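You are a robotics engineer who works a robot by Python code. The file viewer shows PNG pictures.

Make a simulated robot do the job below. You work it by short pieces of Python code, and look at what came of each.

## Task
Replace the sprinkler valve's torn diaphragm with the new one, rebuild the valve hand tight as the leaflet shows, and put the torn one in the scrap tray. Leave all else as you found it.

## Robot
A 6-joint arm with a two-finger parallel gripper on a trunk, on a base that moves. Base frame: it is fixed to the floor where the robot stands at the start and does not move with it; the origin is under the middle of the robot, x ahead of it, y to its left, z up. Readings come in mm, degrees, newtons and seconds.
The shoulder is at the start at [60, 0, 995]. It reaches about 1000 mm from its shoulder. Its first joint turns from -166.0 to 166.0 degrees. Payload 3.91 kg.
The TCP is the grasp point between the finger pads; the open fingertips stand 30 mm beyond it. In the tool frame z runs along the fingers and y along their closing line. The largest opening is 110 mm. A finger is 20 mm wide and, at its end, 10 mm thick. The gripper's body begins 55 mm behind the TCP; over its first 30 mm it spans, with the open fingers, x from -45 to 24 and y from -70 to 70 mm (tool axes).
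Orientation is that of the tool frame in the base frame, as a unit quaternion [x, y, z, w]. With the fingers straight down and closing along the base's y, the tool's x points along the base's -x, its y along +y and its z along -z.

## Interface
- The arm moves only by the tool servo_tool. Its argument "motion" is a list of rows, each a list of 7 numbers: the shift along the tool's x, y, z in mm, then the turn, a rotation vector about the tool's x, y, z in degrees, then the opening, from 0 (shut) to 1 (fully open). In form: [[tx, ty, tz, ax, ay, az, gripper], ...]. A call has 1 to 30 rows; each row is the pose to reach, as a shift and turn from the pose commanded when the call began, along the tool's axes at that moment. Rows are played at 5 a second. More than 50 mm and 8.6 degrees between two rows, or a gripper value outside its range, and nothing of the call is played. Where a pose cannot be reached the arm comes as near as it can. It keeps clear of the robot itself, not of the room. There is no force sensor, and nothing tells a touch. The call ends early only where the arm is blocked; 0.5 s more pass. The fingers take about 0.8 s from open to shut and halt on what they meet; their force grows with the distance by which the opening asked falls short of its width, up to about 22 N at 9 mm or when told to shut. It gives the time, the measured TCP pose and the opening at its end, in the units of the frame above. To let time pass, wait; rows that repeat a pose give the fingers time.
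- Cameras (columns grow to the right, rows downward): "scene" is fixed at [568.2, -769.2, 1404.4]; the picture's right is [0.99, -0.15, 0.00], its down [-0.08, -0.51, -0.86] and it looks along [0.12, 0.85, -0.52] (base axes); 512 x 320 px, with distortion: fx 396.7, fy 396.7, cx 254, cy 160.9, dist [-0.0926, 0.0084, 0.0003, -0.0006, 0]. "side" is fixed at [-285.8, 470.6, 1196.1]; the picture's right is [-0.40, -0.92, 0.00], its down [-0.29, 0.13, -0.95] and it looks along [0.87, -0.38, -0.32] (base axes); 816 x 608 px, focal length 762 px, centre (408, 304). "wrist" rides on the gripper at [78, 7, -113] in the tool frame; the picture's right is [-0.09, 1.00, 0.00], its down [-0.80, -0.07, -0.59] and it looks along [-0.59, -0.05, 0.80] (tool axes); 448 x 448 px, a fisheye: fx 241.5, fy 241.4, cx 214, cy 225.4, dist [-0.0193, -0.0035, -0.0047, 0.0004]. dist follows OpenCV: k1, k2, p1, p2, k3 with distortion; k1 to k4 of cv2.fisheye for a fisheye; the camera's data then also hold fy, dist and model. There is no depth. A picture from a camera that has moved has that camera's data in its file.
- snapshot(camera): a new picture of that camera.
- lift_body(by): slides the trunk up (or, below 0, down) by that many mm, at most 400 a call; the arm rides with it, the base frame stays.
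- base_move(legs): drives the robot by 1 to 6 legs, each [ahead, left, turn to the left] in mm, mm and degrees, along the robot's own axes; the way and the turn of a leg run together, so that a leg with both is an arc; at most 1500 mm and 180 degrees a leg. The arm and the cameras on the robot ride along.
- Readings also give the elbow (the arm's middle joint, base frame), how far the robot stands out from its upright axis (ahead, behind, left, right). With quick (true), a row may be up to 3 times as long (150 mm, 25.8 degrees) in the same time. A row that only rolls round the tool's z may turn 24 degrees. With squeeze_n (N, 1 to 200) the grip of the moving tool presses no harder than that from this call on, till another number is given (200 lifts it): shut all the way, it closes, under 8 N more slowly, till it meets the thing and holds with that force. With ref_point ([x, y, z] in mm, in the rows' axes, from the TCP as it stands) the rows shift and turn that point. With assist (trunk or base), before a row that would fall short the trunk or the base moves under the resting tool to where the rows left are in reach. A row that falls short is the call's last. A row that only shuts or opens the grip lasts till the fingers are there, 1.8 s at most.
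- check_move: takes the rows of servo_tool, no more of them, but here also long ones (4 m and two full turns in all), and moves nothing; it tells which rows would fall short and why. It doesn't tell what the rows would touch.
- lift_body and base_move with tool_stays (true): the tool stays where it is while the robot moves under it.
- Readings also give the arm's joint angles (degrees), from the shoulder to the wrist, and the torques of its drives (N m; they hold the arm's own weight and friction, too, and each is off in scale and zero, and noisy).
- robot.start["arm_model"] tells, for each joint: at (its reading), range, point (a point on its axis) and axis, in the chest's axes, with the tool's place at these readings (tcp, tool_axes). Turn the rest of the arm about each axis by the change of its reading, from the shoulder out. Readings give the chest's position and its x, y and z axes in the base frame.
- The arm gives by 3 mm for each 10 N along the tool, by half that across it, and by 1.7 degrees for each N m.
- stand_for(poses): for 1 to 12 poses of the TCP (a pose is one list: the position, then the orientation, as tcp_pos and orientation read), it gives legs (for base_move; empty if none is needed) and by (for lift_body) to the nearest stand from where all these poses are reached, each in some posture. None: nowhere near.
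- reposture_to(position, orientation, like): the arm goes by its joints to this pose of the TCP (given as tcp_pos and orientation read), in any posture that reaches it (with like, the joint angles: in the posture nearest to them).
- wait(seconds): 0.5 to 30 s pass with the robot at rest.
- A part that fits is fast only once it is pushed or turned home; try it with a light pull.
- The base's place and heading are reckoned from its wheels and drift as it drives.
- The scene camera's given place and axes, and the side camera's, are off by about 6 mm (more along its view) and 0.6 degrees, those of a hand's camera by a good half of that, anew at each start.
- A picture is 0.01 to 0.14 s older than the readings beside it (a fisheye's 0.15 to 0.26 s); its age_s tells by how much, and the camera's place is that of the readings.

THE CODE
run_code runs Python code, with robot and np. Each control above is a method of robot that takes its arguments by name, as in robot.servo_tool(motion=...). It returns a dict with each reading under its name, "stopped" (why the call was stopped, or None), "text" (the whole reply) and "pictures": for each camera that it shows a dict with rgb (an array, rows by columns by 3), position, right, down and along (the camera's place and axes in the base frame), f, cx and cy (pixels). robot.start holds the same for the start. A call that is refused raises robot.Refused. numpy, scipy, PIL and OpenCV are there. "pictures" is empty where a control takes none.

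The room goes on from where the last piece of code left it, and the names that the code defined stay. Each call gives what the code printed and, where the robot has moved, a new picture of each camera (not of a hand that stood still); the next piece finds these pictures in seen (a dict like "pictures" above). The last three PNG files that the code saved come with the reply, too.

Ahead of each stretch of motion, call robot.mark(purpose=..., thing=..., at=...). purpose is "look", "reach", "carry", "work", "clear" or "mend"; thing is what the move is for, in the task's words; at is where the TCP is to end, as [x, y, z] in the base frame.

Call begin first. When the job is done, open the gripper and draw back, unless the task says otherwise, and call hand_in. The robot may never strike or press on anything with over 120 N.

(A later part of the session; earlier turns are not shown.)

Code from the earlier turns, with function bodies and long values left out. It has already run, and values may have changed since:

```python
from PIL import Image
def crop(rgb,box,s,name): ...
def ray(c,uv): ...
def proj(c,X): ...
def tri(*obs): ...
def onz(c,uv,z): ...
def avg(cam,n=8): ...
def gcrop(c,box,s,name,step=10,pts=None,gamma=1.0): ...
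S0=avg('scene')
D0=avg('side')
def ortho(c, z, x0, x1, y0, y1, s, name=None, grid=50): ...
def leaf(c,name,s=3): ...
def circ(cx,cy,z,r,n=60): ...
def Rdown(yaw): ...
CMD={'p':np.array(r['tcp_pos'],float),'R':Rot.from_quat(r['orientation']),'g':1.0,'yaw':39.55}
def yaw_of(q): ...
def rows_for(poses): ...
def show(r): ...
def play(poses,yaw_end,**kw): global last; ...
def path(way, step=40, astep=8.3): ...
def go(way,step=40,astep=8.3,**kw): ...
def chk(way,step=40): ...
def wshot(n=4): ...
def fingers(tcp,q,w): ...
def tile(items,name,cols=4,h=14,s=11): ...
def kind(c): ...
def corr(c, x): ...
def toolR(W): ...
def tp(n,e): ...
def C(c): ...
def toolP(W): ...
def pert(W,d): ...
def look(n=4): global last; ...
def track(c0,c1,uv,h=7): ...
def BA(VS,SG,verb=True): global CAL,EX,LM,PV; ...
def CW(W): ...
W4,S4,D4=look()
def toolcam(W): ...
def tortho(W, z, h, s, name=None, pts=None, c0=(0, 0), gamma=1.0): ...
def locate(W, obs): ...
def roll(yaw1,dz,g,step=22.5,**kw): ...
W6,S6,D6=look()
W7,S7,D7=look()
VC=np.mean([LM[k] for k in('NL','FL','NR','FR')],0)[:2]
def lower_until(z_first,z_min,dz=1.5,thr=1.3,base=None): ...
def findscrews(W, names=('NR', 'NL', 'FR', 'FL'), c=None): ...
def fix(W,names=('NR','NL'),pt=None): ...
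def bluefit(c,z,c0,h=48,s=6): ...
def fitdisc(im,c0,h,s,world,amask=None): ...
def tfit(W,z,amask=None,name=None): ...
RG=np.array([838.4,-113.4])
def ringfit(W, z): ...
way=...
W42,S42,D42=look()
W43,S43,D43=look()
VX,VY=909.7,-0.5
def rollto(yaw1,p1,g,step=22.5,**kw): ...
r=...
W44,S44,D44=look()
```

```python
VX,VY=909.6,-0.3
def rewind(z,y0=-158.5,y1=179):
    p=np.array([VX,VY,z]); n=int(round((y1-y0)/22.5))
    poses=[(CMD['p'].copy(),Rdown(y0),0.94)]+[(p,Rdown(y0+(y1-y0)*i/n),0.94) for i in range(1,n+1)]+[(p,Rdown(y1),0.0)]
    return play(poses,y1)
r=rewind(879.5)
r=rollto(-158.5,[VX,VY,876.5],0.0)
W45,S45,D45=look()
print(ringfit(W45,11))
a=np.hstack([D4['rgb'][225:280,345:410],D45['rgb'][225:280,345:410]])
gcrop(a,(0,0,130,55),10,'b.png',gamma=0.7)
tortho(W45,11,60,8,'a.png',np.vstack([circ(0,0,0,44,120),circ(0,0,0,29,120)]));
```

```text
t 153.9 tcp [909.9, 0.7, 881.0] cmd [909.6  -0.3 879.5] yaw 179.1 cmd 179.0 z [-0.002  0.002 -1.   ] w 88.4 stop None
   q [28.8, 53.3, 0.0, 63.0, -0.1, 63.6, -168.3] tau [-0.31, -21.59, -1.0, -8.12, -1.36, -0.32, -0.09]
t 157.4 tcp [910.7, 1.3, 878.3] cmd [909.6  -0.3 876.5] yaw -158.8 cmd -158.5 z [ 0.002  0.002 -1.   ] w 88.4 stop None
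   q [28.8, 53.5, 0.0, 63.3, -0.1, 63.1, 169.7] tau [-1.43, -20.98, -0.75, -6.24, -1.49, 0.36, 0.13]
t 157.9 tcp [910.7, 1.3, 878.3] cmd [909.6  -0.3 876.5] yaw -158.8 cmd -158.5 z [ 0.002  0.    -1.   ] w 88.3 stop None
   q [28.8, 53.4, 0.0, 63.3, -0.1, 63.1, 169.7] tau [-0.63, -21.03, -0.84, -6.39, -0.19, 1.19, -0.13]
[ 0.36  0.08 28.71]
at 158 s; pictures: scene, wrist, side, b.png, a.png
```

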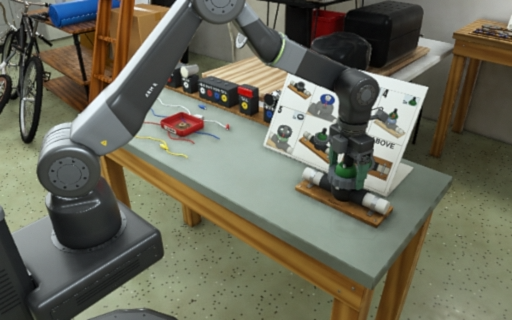

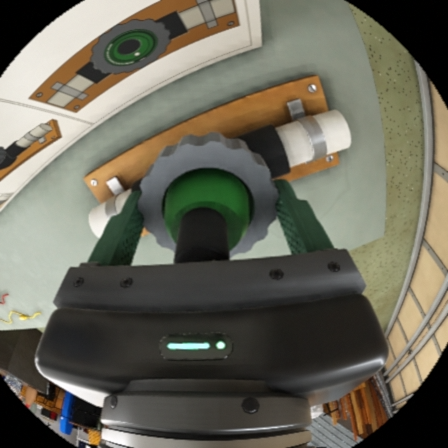

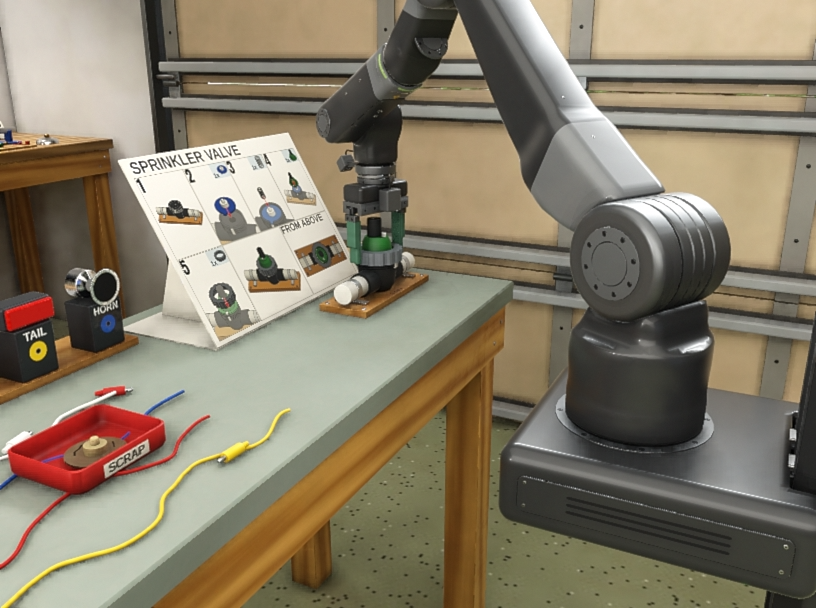

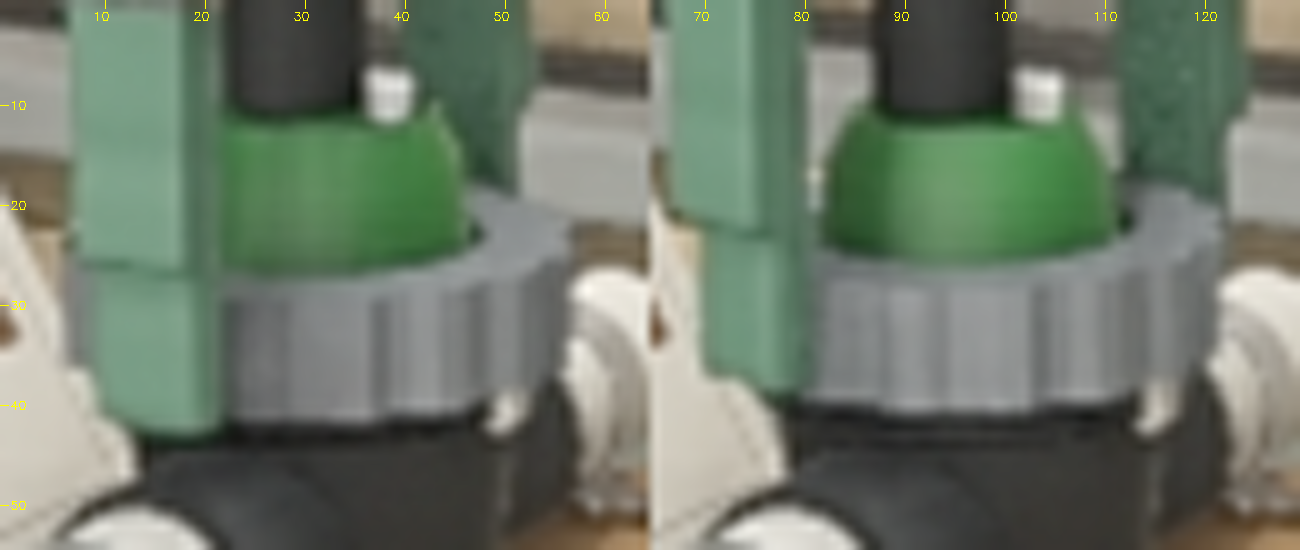

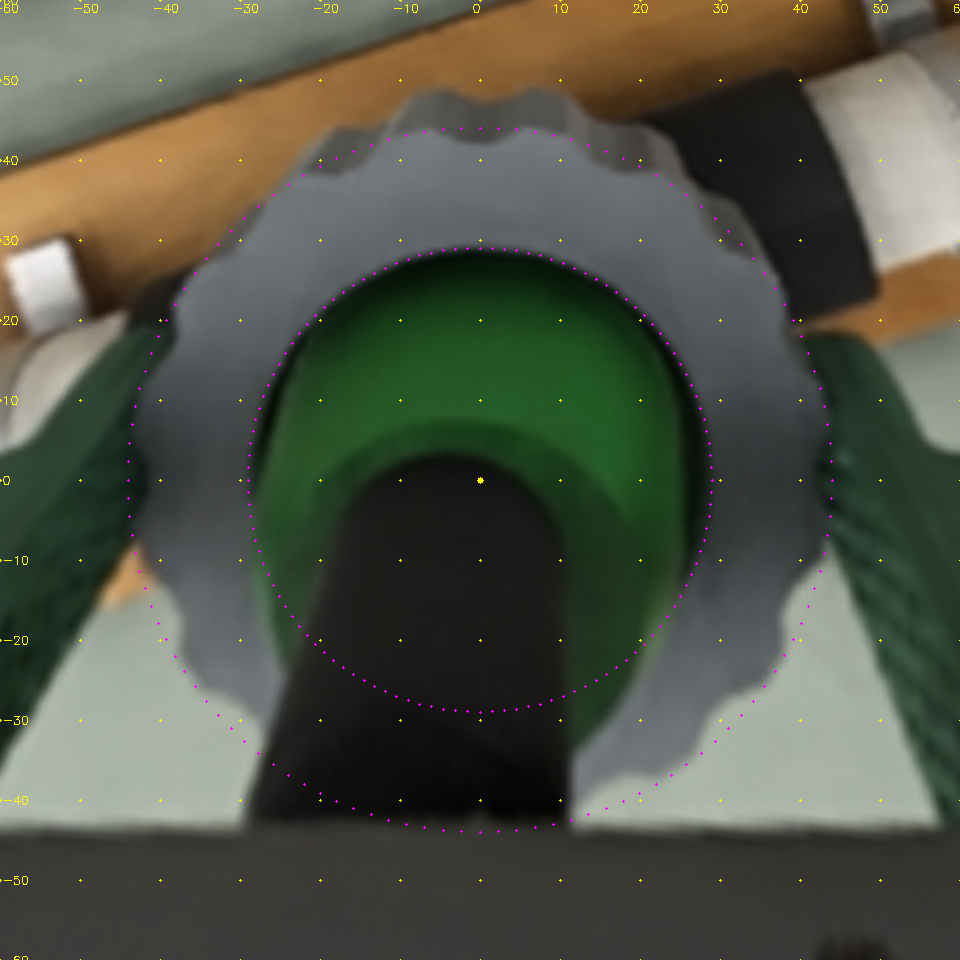

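```python
r=rewind(876.8)
r=rollto(-1,[VX,VY,875.1],0.0)
log=[]
while CMD['yaw']>-150 and r['joint torques'][6]<0.3 and not r['stopped']:
    r=rollto(CMD['yaw']-14,CMD['p']-[0,0,14/120],0.0,14)
    log.append((CMD['yaw'],round(yaw_of(r['orientation']),1),r['joint torques'][6]))
print(log)
W46,S46,D46=look()
a=np.hstack([D0['rgb'][225:280,345:410],D46['rgb'][225:280,345:410]])
gcrop(a,(0,0,130,55),10,'b.png',gamma=0.7)
tortho(W46,11,60,8,'a.png',np.vstack([circ(0,0,0,44,120),circ(0,0,0,29,120)]));
```

```text
t 163.2 tcp [908.5, 0.7, 878.2] cmd [909.6  -0.3 876.8] yaw 178.9 cmd 179.0 z [-0.002  0.    -1.   ] w 88.8 stop None
   q [28.7, 53.3, 0.0, 63.5, -0.1, 63.2, -168.0] tau [-0.5, -21.76, -0.74, -7.62, -1.63, -0.54, 0.05]
t 165.3 tcp [911.9, 0.2, 877.2] cmd [909.6  -0.3 875.1] yaw -1.1 cmd -1.0 z [ 0.006 -0.    -1.   ] w 88.8 stop None
   q [28.8, 53.5, 0.0, 63.3, -0.1, 62.6, 11.8] tau [-1.64, -19.61, -0.82, -4.58, -0.57, 2.19, 0.08]
t 166.0 tcp [911.8, -0.2, 877.1] cmd [909.6  -0.3 875. ] yaw -15.1 cmd -15.0 z [ 0.008  0.001 -1.   ] w 88.8 stop None
   q [28.8, 53.5, 0.0, 63.3, -0.2, 62.7, 25.9] tau [-1.68, -20.02, -0.6, -4.63, -0.43, 1.77, -0.01]
t 166.6 tcp [911.5, -1.0, 877.0] cmd [909.6  -0.3 874.9] yaw -29.2 cmd -29.0 z [ 0.005 -0.003 -1.   ] w 88.8 stop None
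   q [28.8, 53.7, 0.0, 63.1, -0.2, 62.9, 40.0] tau [-1.57, -19.69, -1.01, -5.74, -0.81, 1.37, 0.03]
t 167.2 tcp [911.2, -1.3, 876.9] cmd [909.6  -0.3 874.8] yaw -43.2 cmd -43.0 z [ 0.005 -0.004 -1.   ] w 88.8 stop None
   q [28.8, 53.6, 0.0, 63.2, -0.3, 62.8, 54.1] tau [-2.96, -20.3, -0.93, -5.86, 0.25, 0.11, -0.11]
t 167.8 tcp [910.7, -0.3, 877.6] cmd [909.6  -0.3 874.6] yaw -56.1 cmd -57.0 z [ 0.004 -0.005 -1.   ] w 88.8 stop None
   q [28.8, 53.7, 0.0, 63.2, -0.3, 62.9, 66.8] tau [-0.48, -20.86, -0.77, -7.78, 0.2, -0.12, 0.61]
[(-15, np.float64(-15.1), -0.01), (-29, np.float64(-29.2), 0.03), (-43, np.float64(-43.2), -0.11), (-57, np.float64(-56.1), 0.61)]
t 168.3 tcp [910.7, -0.2, 877.6] cmd [909.6  -0.3 874.6] yaw -56.4 cmd -57.0 z [-0.    -0.004 -1.   ] w 89.1 stop None
   q [28.8, 53.7, 0.0, 63.1, -0.2, 63.1, 67.1] tau [-1.52, -21.56, -0.82, -7.48, -0.15, -0.36, 0.42]
at 168 s; pictures: scene, wrist, side, b.png, a.png
```

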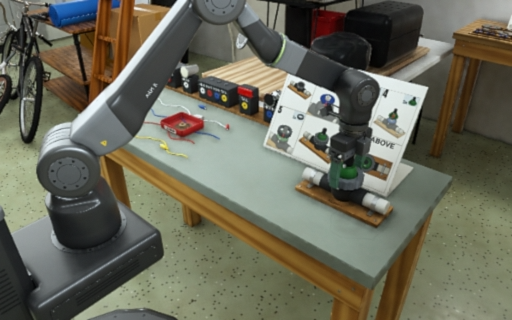

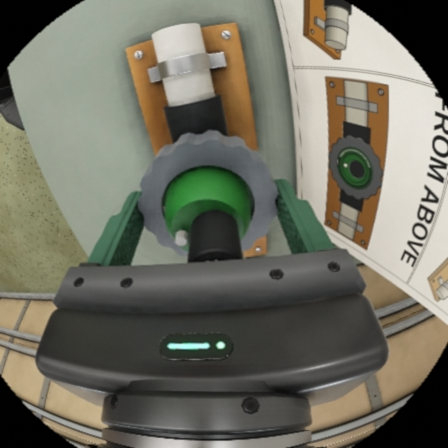

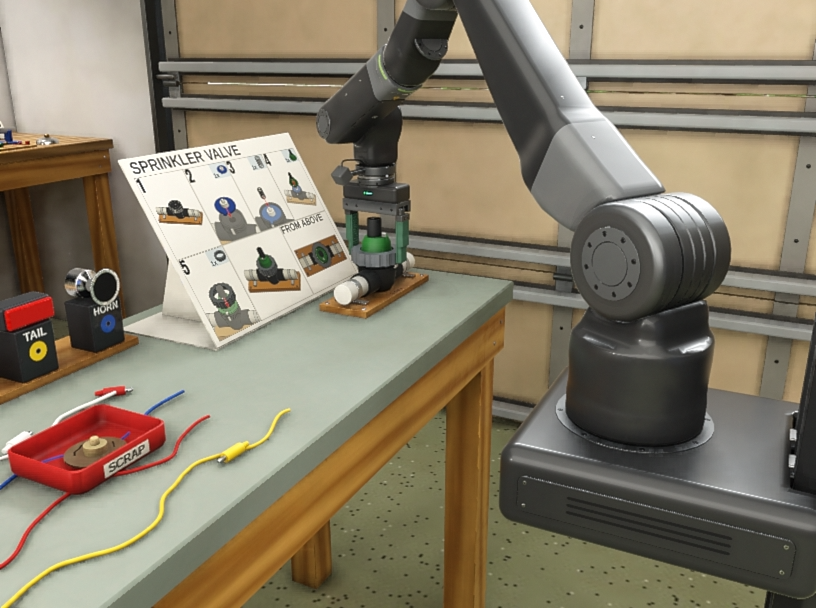

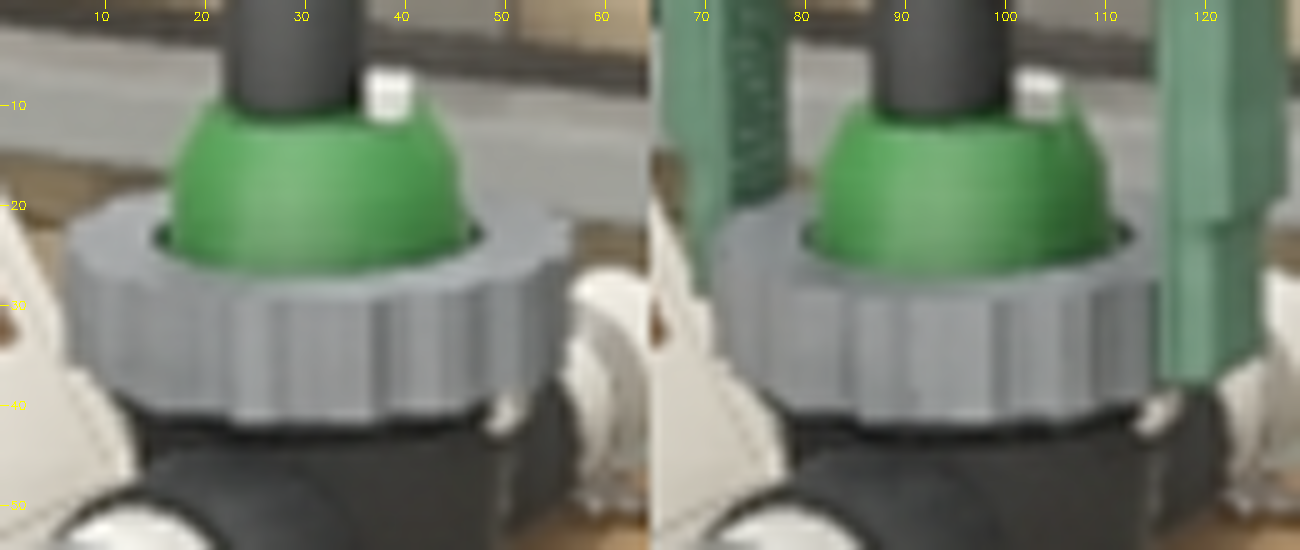

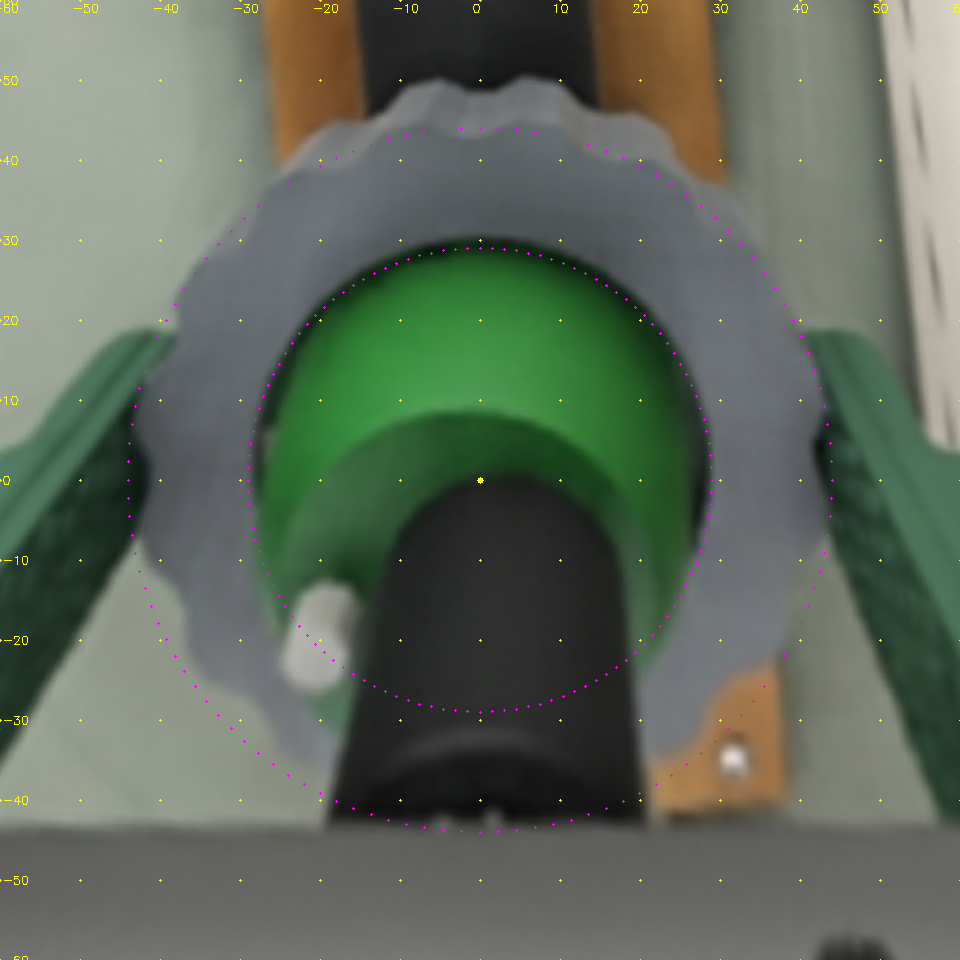

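```python
def ribphase(W,z=11,c0=(1.5,0.1)):
    from scipy.ndimage import map_coordinates
    f=ringfit(W,z); c=toolcam(W); A=np.arange(-45,45,0.25); out=[]
    rr=np.arange(45.5,52,0.1)
    for a in np.radians(A):
        rr=np.arange(40,47,0.1)
        P=np.stack([f[0]+rr*np.cos(a),f[1]+rr*np.sin(a),np.full(len(rr),z+22)],1); uv=proj(c,P)
        out.append(map_coordinates(W['rgb'].astype(float).sum(2),[uv[:,1],uv[:,0]],order=1).mean())
    out=np.array(out); out=out-np.polyval(np.polyfit(A,out,3),A)
    return np.degrees(np.angle((out*np.exp(1j*np.radians(A)*16)).sum()))/16
r=rollto(-63,CMD['p'],0.0,3)
W47,S47,D47=look()
print(ribphase(W46),ribphase(W47))
a=np.hstack([D46['rgb'][225:280,345:410],D47['rgb'][225:280,345:410]])
gcrop(a,(0,0,130,55),10,'b.png',gamma=0.7)
tortho(W47,11,60,8,'a.png',np.vstack([circ(0,0,0,44,120),circ(0,0,0,29,120)]));
```

```text
t 169.2 tcp [909.5, 1.7, 876.7] cmd [909.6  -0.3 874.6] yaw -62.1 cmd -63.0 z [-0.007 -0.    -1.   ] w 87.8 stop None
   q [28.7, 53.6, 0.0, 63.2, 0.0, 63.3, 73.0] tau [1.46, -21.98, -0.67, -6.76, -1.31, -0.18, 0.13]
t 169.7 tcp [909.5, 1.8, 876.7] cmd [909.6  -0.3 874.6] yaw -62.4 cmd -63.0 z [-0.004 -0.002 -1.   ] w 87.4 stop None
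   q [28.7, 53.6, 0.0, 63.2, 0.0, 63.3, 73.2] tau [2.57, -21.52, -0.9, -6.42, -1.58, -0.04, 0.05]
9.521219458604975 3.240405799534916
at 170 s; pictures: scene, wrist, side, b.png, a.png
```

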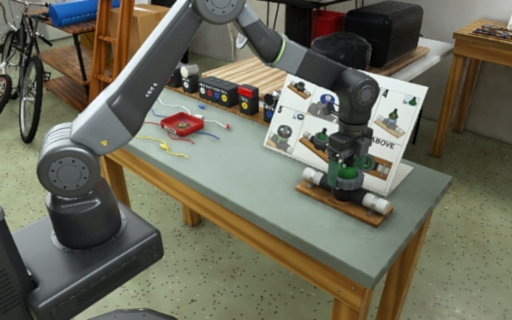

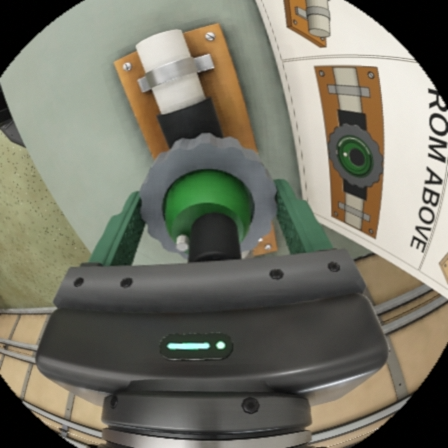

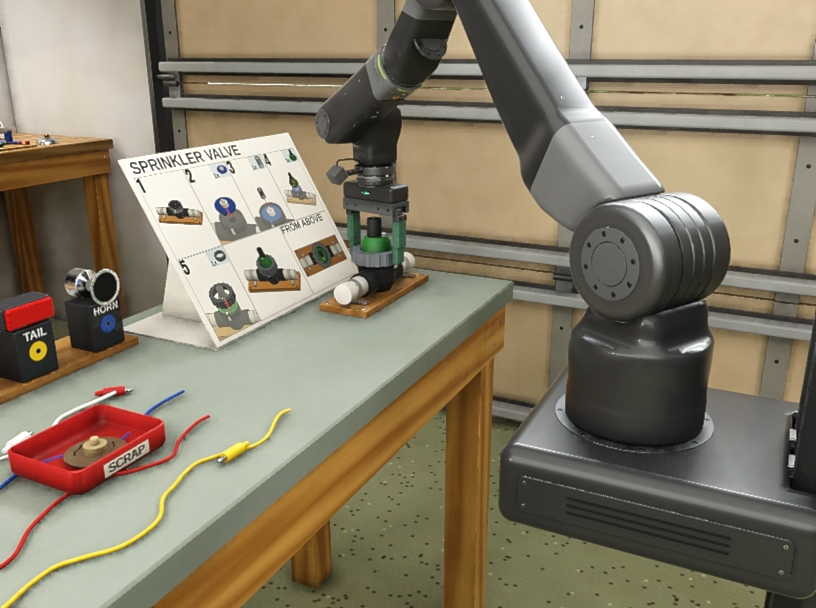

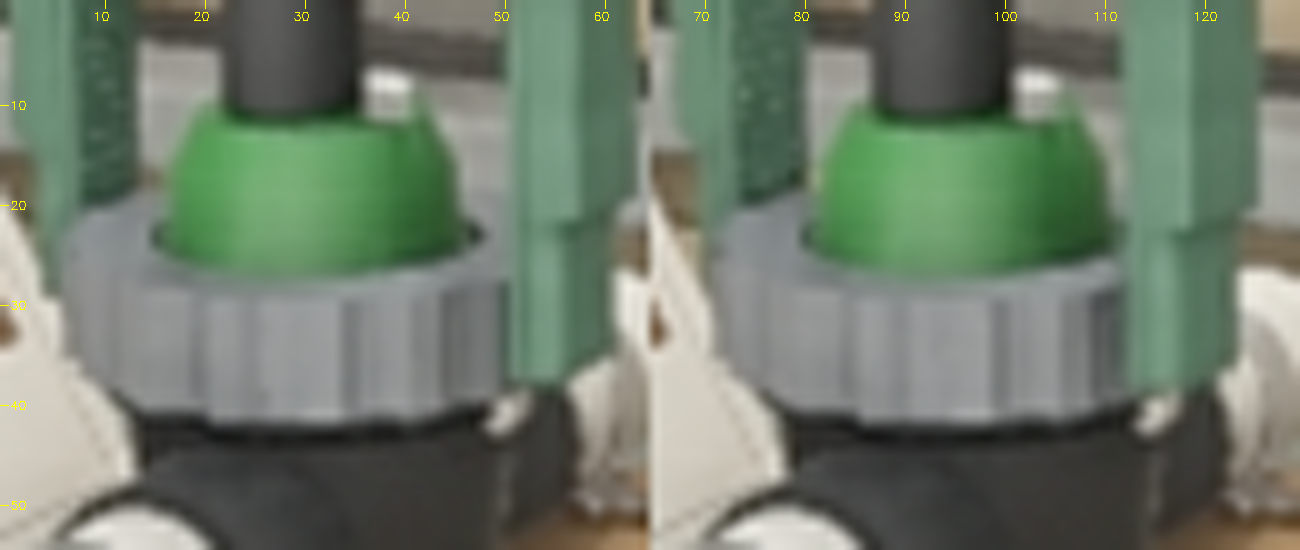

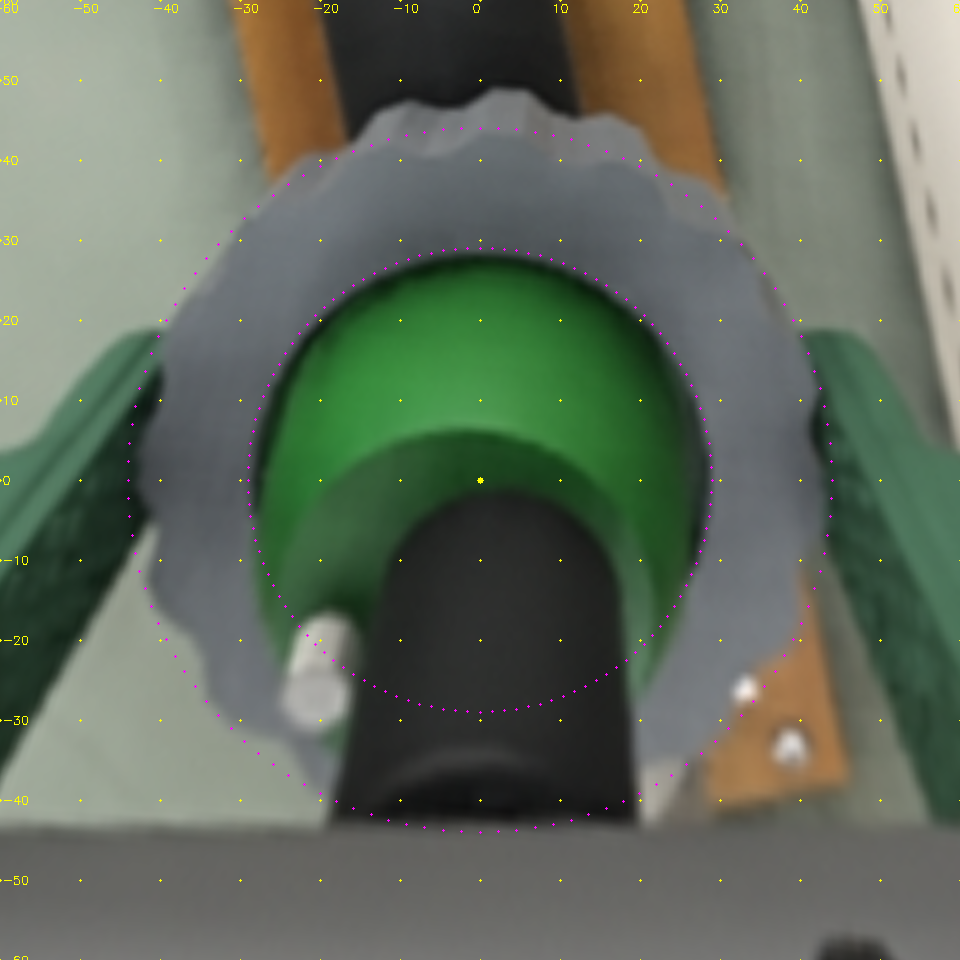

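```python
r=go([([VX,VY,878.8],-62.5,0.0,2.1)])
D=avg('side',4)
def ringtop(D):
    # row of the green/grey edge at the ring's front, sub-pixel
    im=D['rgb'].astype(float); g=(im[...,1]-0.5*(im[...,0]+im[...,2]))/(im[...,1]+1); out=[]
    for u in range(370,383):
        col=g[244:258,u]; top=col[:3].mean(); out.append(244+np.clip(col/top,0,1).sum())
    return round(float(np.mean(out)),2)
print([ringtop(x) for x in (D0,D4,D45,D46,D47,D)])
```

```text
t 170.2 tcp [909.5, 1.8, 876.7] cmd [909.6  -0.3 878.8] yaw -62.5 cmd -62.5 z [-0.004  0.    -1.   ] w 87.4 stop None
   q [28.7, 53.5, 0.0, 63.2, 0.0, 63.3, 73.2] tau [2.91, -25.75, -0.81, -9.53, -2.6, 1.0, 0.08]
[252.66, 252.71, 251.79, 252.95, 252.91, 252.93]
at 170 s; pictures: scene, wrist, side
```

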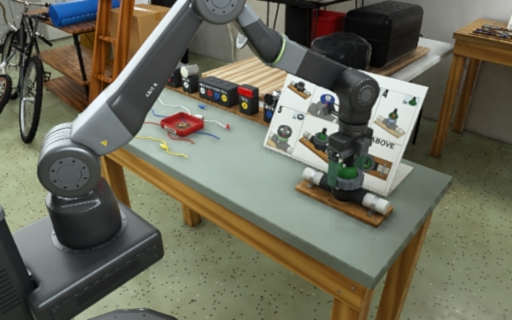

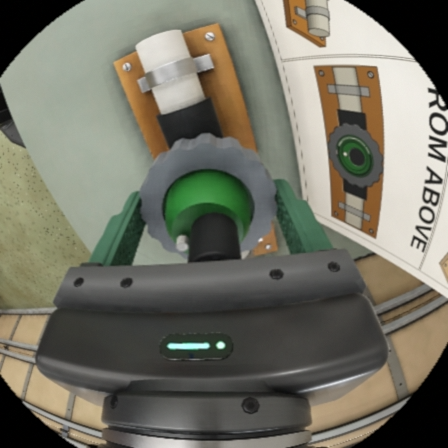

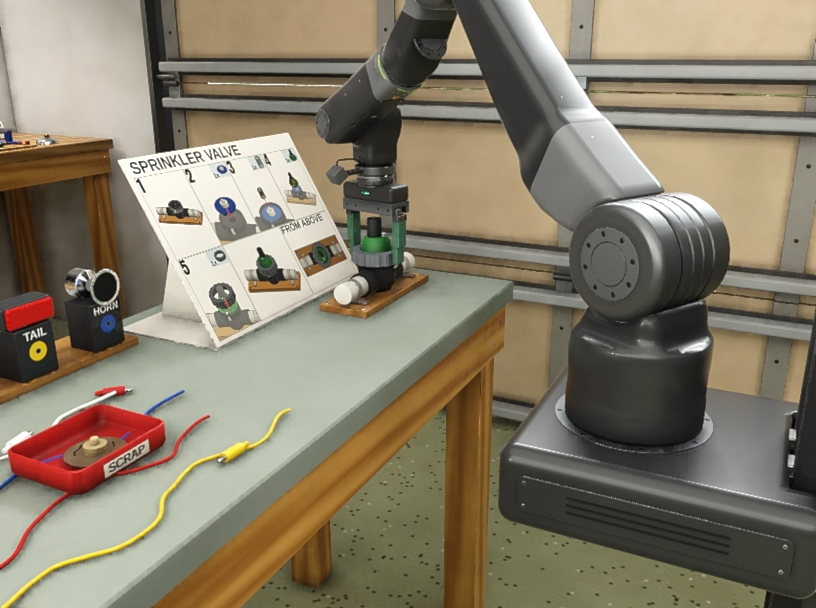

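```python
robot.mark(purpose="clear",thing="sprinkler valve",at=[790,-45,1000])
p=np.array([VX,VY,875.5]);R_=Rdown(-62.5)
play([(p,R_,0.0),(p,R_,1.0),(p+[0,0,20],R_,1.0),(p+[0,0,55],R_,1.0),(p+[0,0,90],R_,1.0),(np.array([890,-8,990.]),R_,1.0),(np.array([850,-23,1000.]),R_,1.0),(np.array([810,-38,1000.]),R_,1.0),(np.array([790,-45,1000.]),R_,1.0)],-62.5)
WF,SF,DF=look()
a=np.hstack([D0['rgb'][205:325,310:435],DF['rgb'][205:325,310:435]])
gcrop(a,(0,0,250,120),5.3,'a.png',50,gamma=0.8)
d=np.abs(DF['rgb'].astype(int)-D0['rgb']).max(2); Image.fromarray(np.clip(d*4,0,255).astype(np.uint8)).save('b.png')
d=np.abs(SF['rgb'].astype(int)-S0['rgb']).max(2); Image.fromarray(np.clip(d*4,0,255).astype(np.uint8)).resize((1024,640)).save('c.png')
```

```text
t 173.0 tcp [789.6, -43.4, 1002.8] cmd [ 790.  -45. 1000.] yaw -62.5 cmd -62.5 z [ 0.005 -0.003 -1.   ] w 110.1 stop None
   q [31.2, 30.8, 0.0, 81.3, -0.1, 67.6, 70.9] tau [-0.11, -14.17, -1.11, -8.02, -1.37, 0.15, -0.01]
t 173.5 tcp [789.8, -43.3, 1002.8] cmd [ 790.  -45. 1000.] yaw -62.5 cmd -62.5 z [ 0.001 -0.003 -1.   ] w 110.1 stop None
   q [31.2, 30.8, 0.0, 81.3, -0.1, 67.7, 70.9] tau [-0.39, -14.35, -0.72, -7.77, -1.25, 0.11, -0.08]
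at 173 s; pictures: scene, wrist, side, a.png, b.png, c.png
```

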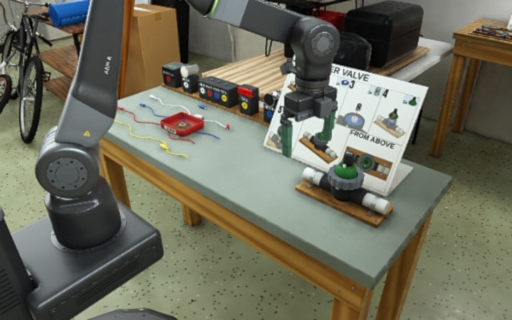

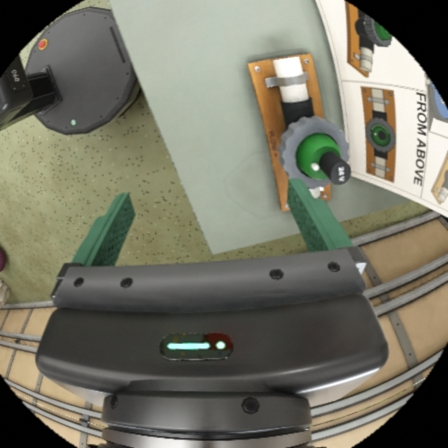

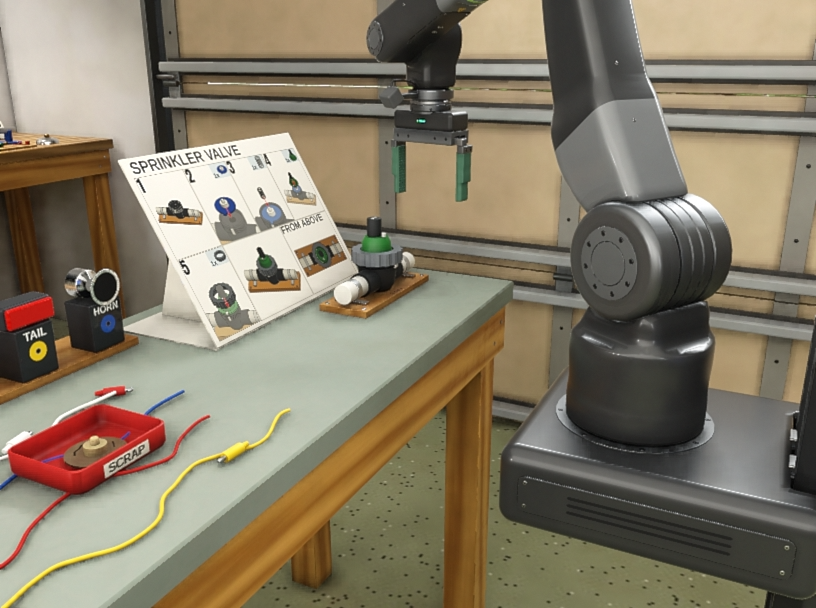

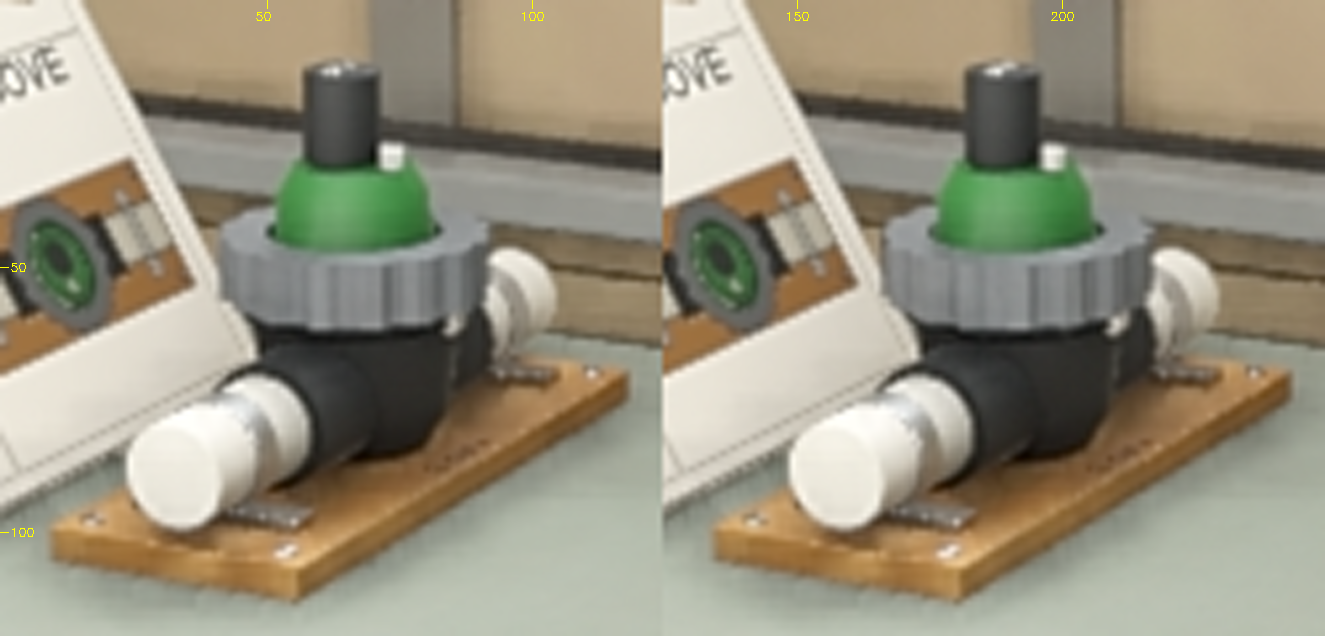

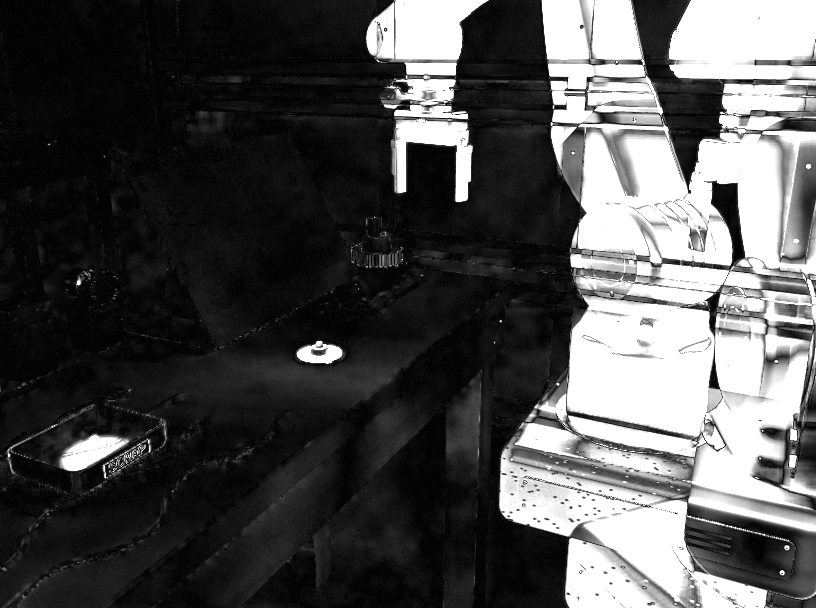

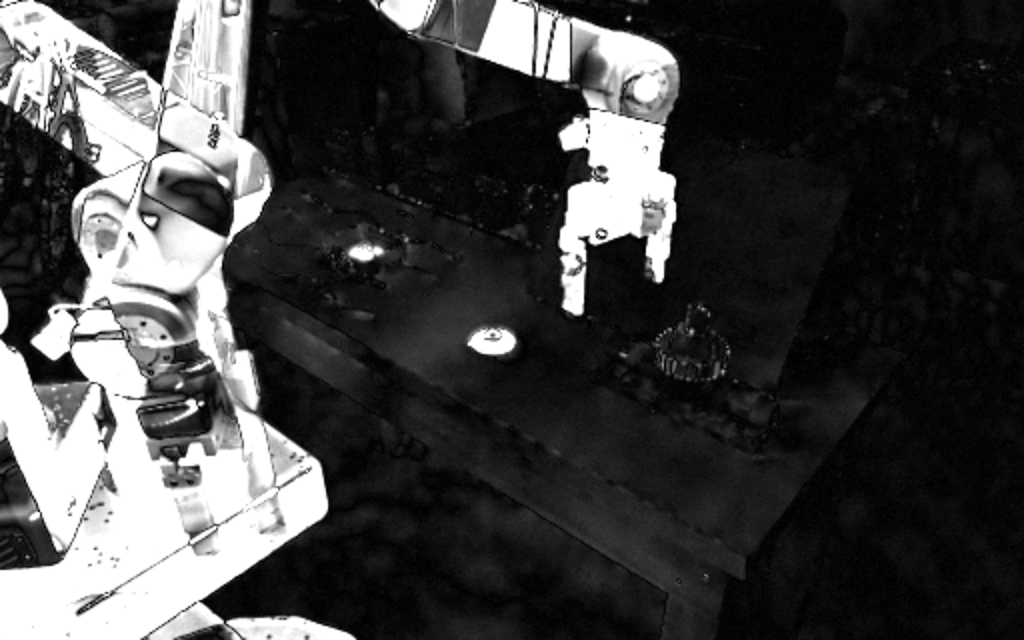

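Request:
hand_in()

```text
Handed in.
```

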